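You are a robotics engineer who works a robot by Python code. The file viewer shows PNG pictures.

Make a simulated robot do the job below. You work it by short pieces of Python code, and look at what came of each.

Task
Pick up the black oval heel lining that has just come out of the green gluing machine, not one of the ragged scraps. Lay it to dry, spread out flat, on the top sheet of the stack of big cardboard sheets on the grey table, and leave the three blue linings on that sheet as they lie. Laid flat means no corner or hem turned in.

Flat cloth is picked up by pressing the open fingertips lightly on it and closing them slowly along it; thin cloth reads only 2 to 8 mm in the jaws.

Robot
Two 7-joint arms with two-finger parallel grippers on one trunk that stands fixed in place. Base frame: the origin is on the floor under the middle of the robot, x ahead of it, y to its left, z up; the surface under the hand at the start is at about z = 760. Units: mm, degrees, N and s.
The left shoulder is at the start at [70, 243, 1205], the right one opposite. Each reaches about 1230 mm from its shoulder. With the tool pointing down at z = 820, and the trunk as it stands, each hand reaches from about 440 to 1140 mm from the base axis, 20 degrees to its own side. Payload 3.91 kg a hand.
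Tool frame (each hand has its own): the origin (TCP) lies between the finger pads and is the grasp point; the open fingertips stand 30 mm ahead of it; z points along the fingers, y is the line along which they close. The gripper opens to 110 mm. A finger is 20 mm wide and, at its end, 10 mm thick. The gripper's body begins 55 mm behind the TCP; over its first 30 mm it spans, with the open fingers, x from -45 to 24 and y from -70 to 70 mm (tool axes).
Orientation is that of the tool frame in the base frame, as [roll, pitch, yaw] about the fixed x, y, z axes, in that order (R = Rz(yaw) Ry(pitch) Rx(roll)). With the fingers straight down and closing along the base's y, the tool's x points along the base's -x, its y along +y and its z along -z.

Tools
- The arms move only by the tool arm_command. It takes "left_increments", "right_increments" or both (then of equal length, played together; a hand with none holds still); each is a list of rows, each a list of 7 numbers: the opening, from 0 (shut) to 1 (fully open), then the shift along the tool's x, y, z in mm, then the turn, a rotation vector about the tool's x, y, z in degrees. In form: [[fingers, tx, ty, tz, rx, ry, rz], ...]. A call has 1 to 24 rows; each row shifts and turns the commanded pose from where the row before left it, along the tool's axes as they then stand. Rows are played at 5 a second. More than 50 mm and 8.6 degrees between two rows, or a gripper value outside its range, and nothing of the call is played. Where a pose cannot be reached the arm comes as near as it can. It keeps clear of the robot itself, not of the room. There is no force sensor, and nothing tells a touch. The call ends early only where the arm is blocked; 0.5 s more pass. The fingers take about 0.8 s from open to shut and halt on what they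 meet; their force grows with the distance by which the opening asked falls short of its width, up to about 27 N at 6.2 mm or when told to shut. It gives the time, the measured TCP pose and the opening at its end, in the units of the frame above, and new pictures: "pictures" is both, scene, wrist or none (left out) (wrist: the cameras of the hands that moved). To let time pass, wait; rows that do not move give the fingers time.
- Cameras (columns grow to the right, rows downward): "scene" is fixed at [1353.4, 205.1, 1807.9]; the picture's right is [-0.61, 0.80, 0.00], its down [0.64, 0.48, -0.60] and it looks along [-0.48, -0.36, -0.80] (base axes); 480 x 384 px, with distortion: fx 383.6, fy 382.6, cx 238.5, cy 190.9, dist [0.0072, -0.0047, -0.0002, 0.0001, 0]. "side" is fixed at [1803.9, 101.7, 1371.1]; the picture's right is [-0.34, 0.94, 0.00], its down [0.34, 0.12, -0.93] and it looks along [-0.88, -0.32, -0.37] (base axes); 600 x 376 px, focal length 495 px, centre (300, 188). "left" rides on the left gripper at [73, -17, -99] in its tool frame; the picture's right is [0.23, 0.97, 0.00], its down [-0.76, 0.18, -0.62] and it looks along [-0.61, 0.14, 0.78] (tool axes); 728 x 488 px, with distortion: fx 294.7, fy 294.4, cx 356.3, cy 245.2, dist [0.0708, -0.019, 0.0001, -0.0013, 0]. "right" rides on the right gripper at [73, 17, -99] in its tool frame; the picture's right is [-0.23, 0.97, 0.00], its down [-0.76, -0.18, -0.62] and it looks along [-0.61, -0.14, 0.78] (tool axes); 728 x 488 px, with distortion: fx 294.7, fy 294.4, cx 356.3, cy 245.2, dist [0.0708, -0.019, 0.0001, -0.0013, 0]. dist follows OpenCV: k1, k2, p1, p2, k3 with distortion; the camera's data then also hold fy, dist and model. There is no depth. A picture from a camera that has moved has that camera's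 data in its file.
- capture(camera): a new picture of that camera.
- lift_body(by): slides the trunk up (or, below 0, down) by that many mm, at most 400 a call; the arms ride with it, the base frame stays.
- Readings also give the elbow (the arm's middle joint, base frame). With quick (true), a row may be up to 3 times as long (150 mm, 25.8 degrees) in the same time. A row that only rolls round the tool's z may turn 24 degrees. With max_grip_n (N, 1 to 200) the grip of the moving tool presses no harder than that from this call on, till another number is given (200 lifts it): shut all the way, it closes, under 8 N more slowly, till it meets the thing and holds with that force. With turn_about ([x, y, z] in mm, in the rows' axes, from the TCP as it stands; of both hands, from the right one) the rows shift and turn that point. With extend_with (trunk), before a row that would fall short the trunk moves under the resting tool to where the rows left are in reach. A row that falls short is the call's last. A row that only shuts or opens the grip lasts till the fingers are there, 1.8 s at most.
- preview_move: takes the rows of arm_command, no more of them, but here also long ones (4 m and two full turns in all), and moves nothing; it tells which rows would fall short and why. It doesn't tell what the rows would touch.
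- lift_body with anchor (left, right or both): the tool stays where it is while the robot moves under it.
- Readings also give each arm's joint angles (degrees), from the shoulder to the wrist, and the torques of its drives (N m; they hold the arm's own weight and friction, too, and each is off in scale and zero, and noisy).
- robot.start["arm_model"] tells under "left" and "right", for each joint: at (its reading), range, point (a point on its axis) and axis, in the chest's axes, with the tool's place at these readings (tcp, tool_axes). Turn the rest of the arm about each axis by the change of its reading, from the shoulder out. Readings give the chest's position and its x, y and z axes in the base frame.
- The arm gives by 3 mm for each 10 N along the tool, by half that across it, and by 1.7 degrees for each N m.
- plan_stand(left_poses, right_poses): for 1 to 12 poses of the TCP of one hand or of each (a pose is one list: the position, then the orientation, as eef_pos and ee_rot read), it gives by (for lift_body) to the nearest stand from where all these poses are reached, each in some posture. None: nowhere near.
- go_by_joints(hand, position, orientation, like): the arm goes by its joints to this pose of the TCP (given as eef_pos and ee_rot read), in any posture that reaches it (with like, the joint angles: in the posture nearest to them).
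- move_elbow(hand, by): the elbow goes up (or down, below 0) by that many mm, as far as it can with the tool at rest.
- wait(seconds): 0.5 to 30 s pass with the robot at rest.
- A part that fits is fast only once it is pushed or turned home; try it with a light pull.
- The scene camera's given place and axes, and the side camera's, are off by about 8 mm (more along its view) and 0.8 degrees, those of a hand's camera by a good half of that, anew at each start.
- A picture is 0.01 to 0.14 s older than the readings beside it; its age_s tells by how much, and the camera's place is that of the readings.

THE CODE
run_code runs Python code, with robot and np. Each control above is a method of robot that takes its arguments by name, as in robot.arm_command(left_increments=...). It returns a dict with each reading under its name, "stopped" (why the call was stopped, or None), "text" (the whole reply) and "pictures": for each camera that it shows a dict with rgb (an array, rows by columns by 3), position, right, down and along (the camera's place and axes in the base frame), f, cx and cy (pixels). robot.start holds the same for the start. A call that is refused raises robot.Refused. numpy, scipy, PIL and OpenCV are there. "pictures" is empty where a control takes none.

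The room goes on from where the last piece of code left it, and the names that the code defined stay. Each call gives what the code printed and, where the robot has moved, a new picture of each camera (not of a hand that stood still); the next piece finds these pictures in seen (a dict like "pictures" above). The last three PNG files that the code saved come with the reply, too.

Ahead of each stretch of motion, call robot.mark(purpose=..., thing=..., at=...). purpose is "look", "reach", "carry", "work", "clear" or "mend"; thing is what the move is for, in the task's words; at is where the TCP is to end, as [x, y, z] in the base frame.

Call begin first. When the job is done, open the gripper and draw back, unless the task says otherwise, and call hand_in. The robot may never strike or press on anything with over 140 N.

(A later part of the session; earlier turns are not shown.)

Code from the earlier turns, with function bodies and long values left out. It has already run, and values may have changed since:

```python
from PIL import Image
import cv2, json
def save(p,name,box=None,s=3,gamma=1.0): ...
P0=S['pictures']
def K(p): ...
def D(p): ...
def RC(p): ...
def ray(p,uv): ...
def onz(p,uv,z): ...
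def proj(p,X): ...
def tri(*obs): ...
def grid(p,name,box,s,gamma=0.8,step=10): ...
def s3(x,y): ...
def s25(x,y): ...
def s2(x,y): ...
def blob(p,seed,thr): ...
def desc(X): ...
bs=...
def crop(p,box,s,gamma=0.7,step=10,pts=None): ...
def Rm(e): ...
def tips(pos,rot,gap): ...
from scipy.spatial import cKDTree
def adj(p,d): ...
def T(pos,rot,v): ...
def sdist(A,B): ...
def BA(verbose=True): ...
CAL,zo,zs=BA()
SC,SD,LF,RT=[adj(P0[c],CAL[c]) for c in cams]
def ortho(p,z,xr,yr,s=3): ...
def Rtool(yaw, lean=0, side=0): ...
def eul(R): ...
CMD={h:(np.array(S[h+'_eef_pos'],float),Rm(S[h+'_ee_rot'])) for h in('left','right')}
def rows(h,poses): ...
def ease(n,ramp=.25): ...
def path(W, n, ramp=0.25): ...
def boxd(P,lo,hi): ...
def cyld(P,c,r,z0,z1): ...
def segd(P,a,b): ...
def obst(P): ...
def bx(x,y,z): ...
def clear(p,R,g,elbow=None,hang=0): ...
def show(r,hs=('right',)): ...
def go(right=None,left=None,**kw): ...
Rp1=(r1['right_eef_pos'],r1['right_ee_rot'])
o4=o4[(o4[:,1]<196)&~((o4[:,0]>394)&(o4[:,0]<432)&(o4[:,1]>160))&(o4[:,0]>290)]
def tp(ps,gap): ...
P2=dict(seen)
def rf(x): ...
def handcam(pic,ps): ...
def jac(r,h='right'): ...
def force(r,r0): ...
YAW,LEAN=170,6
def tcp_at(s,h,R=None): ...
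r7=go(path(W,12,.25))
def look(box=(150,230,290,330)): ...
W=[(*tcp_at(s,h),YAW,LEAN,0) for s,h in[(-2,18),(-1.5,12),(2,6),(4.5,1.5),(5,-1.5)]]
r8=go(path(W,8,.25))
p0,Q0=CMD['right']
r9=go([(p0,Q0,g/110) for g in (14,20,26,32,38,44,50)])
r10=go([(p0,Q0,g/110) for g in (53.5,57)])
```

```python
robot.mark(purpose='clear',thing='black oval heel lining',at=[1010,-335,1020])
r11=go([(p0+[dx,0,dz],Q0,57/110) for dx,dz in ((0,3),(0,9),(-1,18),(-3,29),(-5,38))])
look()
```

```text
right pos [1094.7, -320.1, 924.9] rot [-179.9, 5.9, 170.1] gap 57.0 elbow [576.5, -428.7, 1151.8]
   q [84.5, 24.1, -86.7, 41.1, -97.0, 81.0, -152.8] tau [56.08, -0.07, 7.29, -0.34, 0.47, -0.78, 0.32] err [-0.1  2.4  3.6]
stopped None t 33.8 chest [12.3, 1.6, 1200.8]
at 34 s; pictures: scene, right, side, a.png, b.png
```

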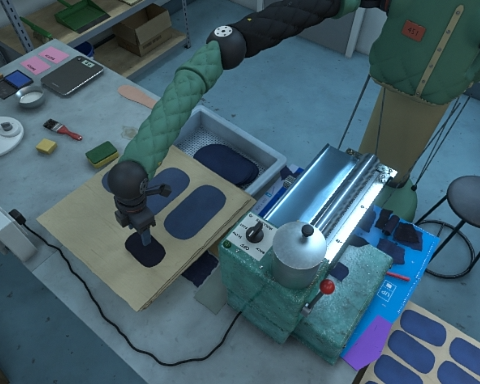

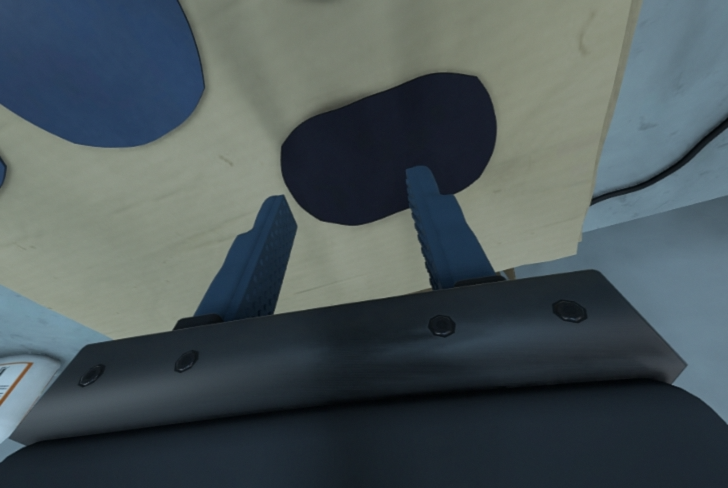

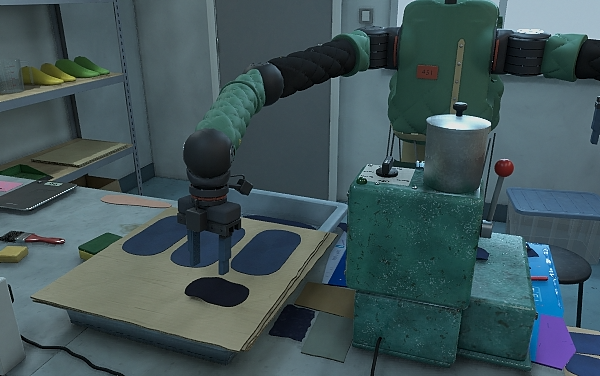

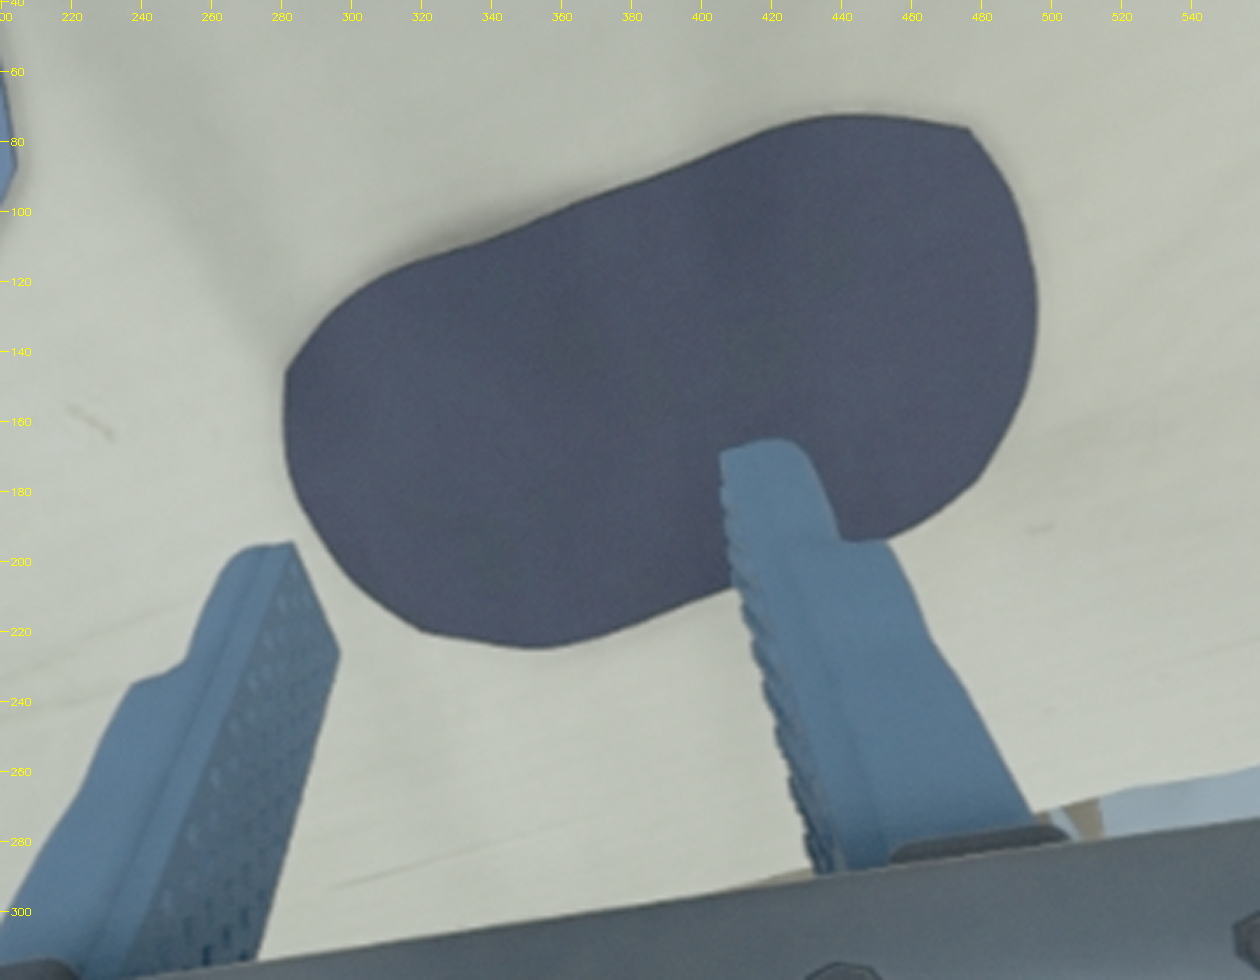

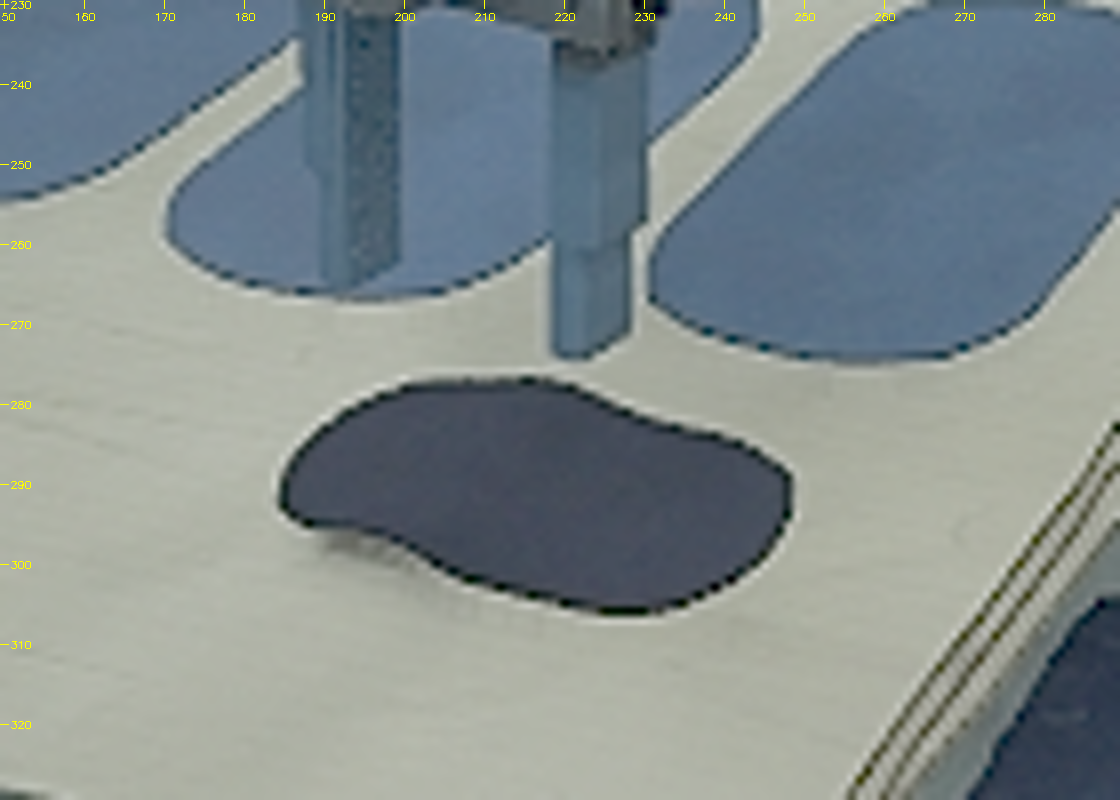

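```python
P3=dict(seen); Rp3=(r11['right_eef_pos'],r11['right_ee_rot'])
SD3=adj(P3['side'],CAL['side']); H3=handcam(P3['right'],Rp3)
a=blob(P3['side'],(215,291),55); 
b=blob(P3['right'],(390,140),28)
b=b[~((b[:,0]>402)&(b[:,0]<462)&(b[:,1]>160))&(b[:,1]<228)]
A=onz(SD3,a,zs);B=onz(H3,b,zs)
def area(X): return cv2.contourArea(cv2.convexHull(X[:,:2].astype(np.float32)))
O=onz(handcam(P2['right'],Rp1),o4,886)
print('side',desc(A),'hand',desc(B),'area',area(B),'orig',desc(O),area(O))
# height along the outline: intersect each side ray with the hand camera's outline
zz=np.arange(845,872,.25); out=[]
for uv in a[::12]:
    Xs=np.array([onz(SD3,uv,z)[0] for z in zz]); e=cKDTree(b).query(proj(H3,Xs))[0]; i=e.argmin()
    out.append(np.r_[Xs[i],e[i]])
print(np.round(out,1))
im=ortho(H3,zs,(1020,1180),(-400,-200),5)
for X,c in((A,(255,0,0)),):
    for x,y,_ in X[::3]: cv2.circle(im,(int((y+400)*5),int((x-1020)*5)),1,c,-1)
Image.fromarray(im).save('a.png')
```

```text
side [1104.4 -304.4  124.3   81.4   86.3] hand [1109.4 -301.4  124.6   79.2   85.9] area 8552.820538681 orig [951.8 189.9 125.7  76.4   9.3] 8527.236163130496
[[1067.3 -329.5  857.5    0.1]
 [1068.5 -335.4  856.5    0.4]
 [1070.2 -341.2  855.8    0.2]
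 [1072.4 -346.5  856.     0.2]
 [1075.1 -351.6  856.     0.2]
 [1080.7 -354.9  857.5    0.2]
 [1086.1 -358.4  857.8    0.2]
 [1093.3 -360.6  858.2    0.1]
 [1101.6 -361.8  858.5    0.1]
 [1114.  -360.6  861.2    1.2]
 [1117.8 -364.2  856.2    2.8]
 [1120.3 -365.3  851.     0.9]
 [1132.6 -356.4  854.5    0.1]
 [1138.2 -347.1  855.8    0.1]
 [1141.8 -338.4  858.2    0.1]
 [1144.7 -334.2  856.8    0.2]
 [1145.  -327.8  857.2    0.3]
 [1143.8 -322.7  859.2    0.2]
 [1143.6 -317.2  859.2    0.2]
 [1144.9 -310.5  857.2    0.1]
 [1145.3 -304.3  856.2    0.2]
 [1144.4 -298.8  854.8    4.8]
 [1142.8 -293.7  853.2   13.2]
 [1141.3 -288.7  851.2   21.9]
 [1151.7 -276.5  859.8   27.7]
 [1149.8 -271.8  858.    18.9]
 [1147.9 -266.9  856.8   10.2]
 [1145.6 -262.3  855.8    1.3]
 [1143.5 -257.4  856.     0.1]
 [1140.4 -253.   856.5    0.3]
 [1136.3 -249.1  856.8    0.2]
 [1131.1 -245.7  856.8    0.2]
 [1125.1 -242.7  857.2    0.1]
 [1116.6 -240.7  858.     0.1]
 [1109.3 -240.5  859.8    0.1]
 [1081.4 -252.   846.2    0.1]
 [1099.5 -242.7  866.     0.1]
 [1076.5 -258.1  853.5    0.2]
 [1073.2 -265.8  853.8    0.2]
 [1072.1 -272.6  854.5    0.5]
 [1071.6 -279.1  854.5    0.1]
 [1071.3 -285.6  855.2    0.4]
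 [1070.4 -292.4  855.     0.4]
 [1069.8 -299.1  855.5    0. ]
 [1069.  -305.9  856.5    0.4]
 [1068.6 -312.4  857.8    0.2]
 [1067.6 -319.4  858.     0. ]
 [1067.2 -326.3  857.5    0.2]]
at 34 s; pictures: a.png
```

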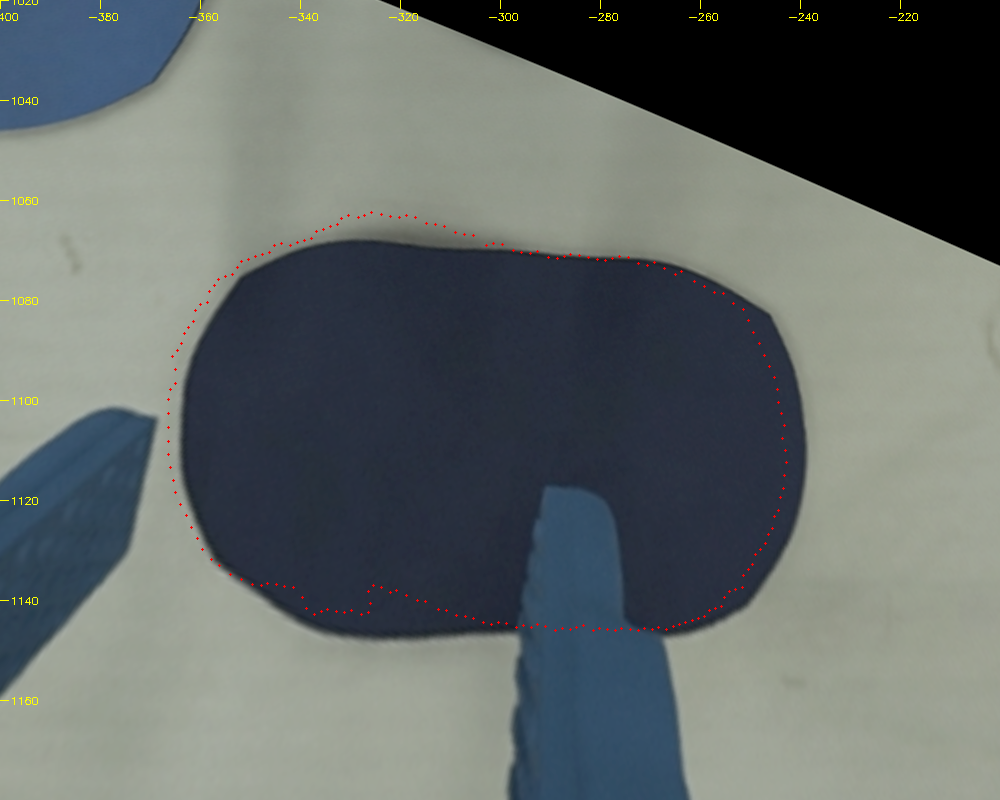

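```python
pr=path([(*CMD['right'][0],YAW,LEAN,57/110),(1065,-328,975,YAW,LEAN,.75),(990,-345,1040,YAW,LEAN,1)],8,.35)
robot.mark(purpose='clear',thing='black oval heel lining',at=[990,-345,1040])
r12=go(pr)
A=robot.capture(camera='scene')['pictures']['scene'];B=robot.capture(camera='side')['pictures']['side']
Image.fromarray(np.vstack([crop(P0['side'],(20,90,600,376),2.2,step=50),crop(B,(20,90,600,376),2.2,step=50)])).save('a.png')
Image.fromarray(np.hstack([crop(P0['scene'],(20,110,440,384),1.8,step=50),crop(A,(20,110,440,384),1.8,step=50)])).save('b.png')
Image.fromarray(crop(B,(150,230,310,330),8,gamma=.5)).save('c.png')
for (a0,b0),sdp in zip(bs,[(400,588),(520,613),(665,630)]): print(desc(onz(SD,b0,zs)),desc(onz(SD,blob(B,s25(*sdp),50),zs)))
print(desc(onz(SC,blob(A,(145,250),45),zs)))
```

```text
right pos [988.4, -344.4, 1042.8] rot [179.7, 6.0, 170.0] gap 108.4 elbow [508.1, -560.6, 1204.2]
   q [90.0, 39.9, -85.3, 70.2, -95.6, 89.2, -139.9] tau [49.32, -1.1, 12.37, -0.82, 0.35, -0.82, 0.36] err [-1.6  0.6  2.8]
stopped None t 36.4 chest [11.5, -0.7, 1200.8]
[ 935.8 -536.7  207.5  111.2   -3.6] [ 936.1 -536.3  207.   111.6   -3.4]
[ 944.9 -409.7  207.   110.5   -2.7] [ 944.8 -409.4  207.2  110.5   -2.7]
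[ 931.3 -276.5  207.5  109.6   -1.2] [ 931.5 -276.3  207.   110.    -1.3]
[1107.1 -304.6  122.5   73.5   83.4]
at 36 s; pictures: scene, right, side, a.png, b.png, c.png
```

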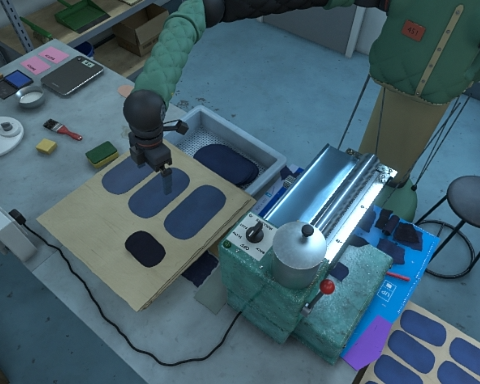

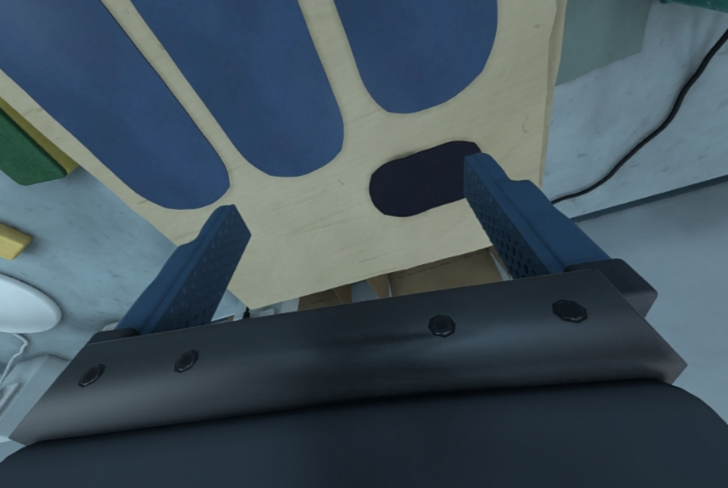

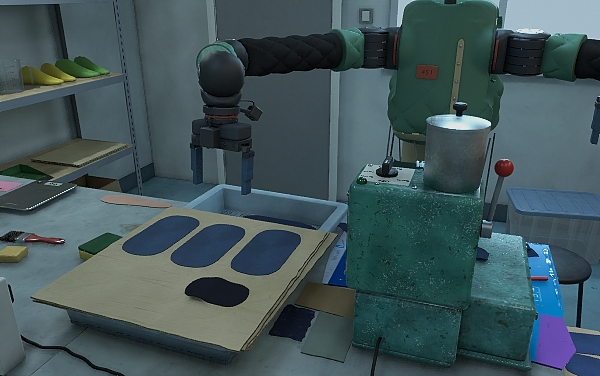

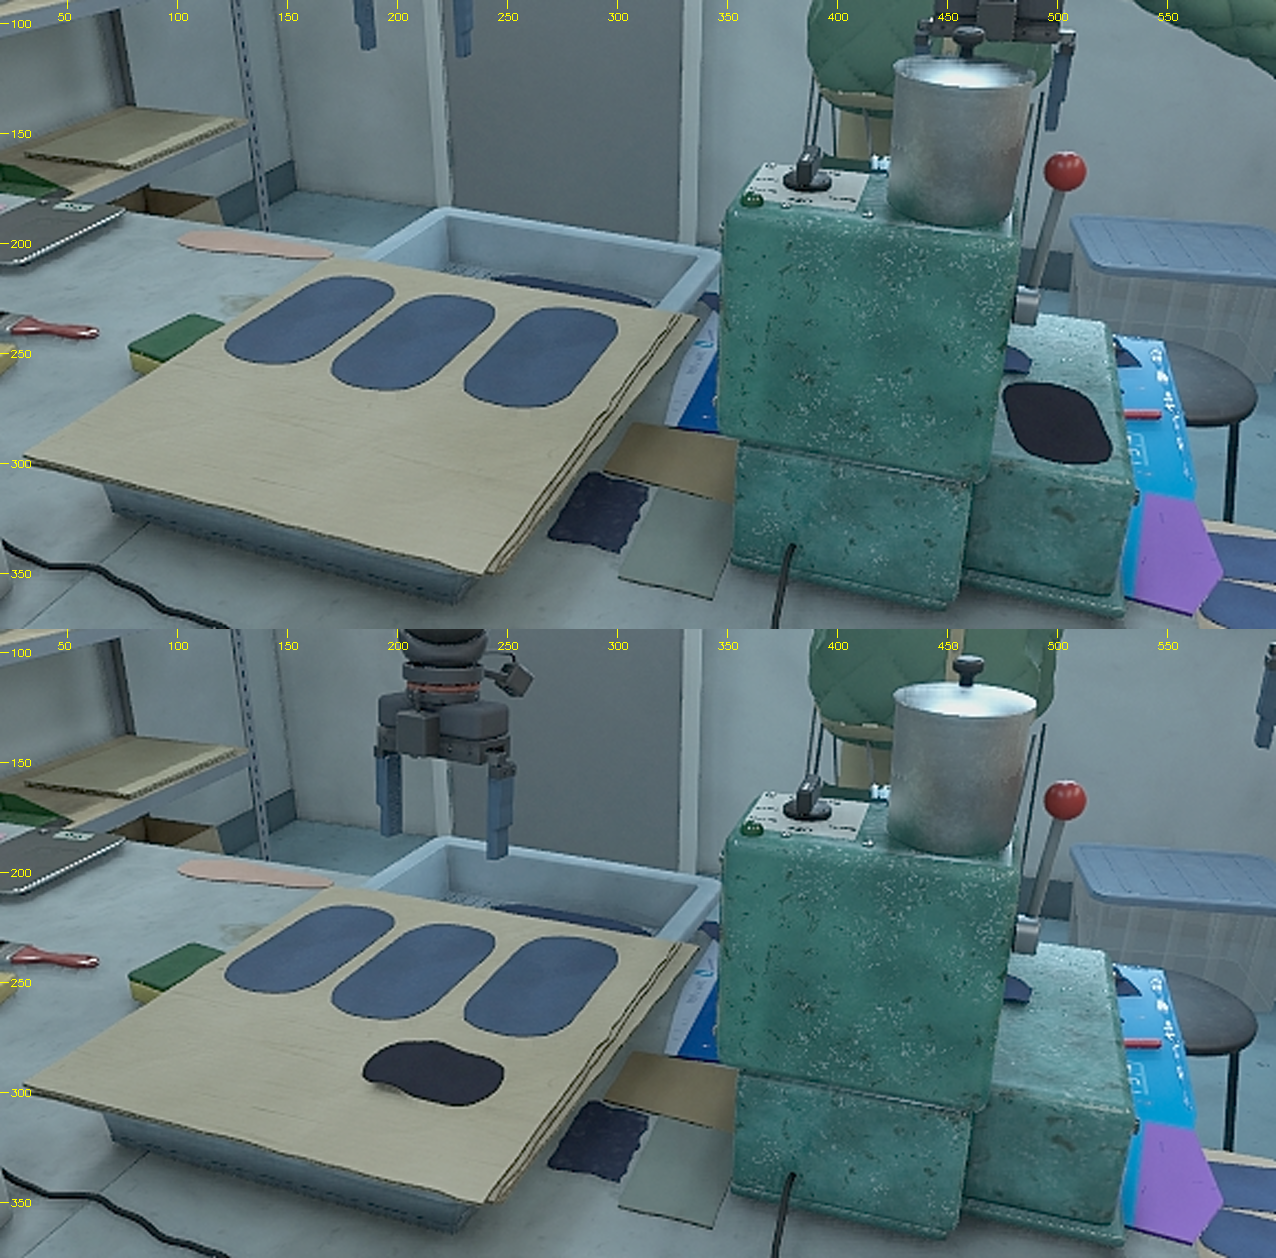

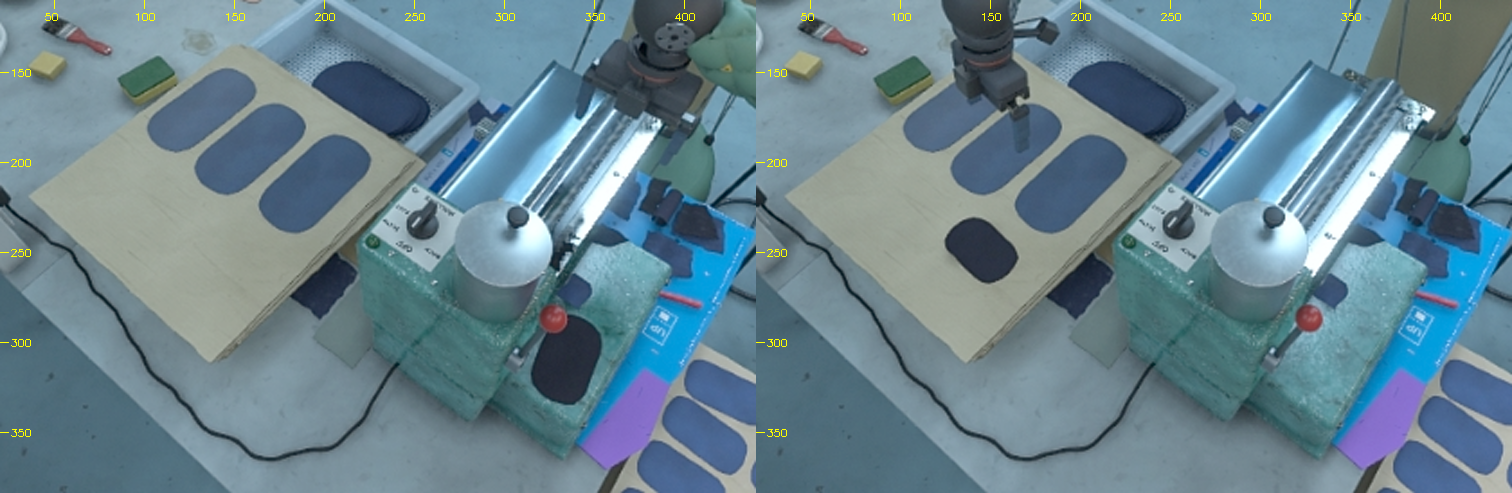

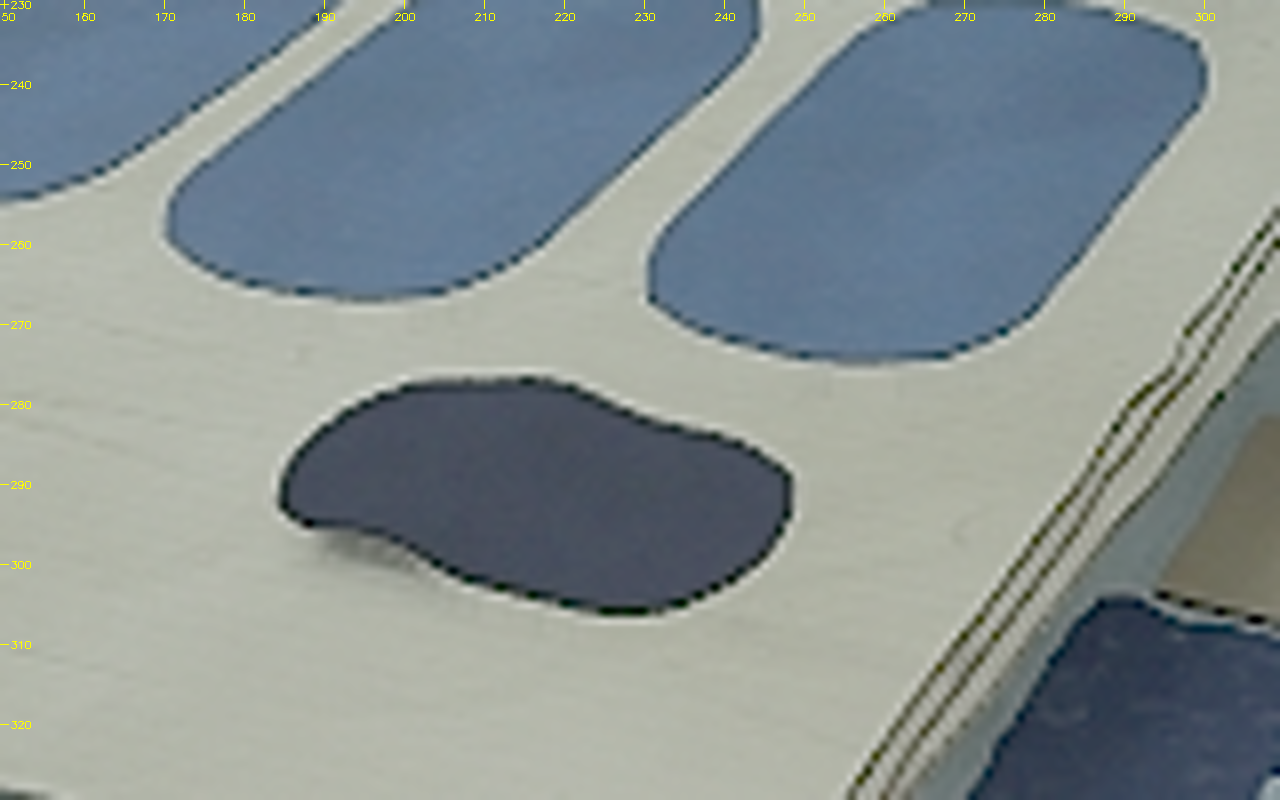

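Request:
hand_in()

```text
Handed in.
```

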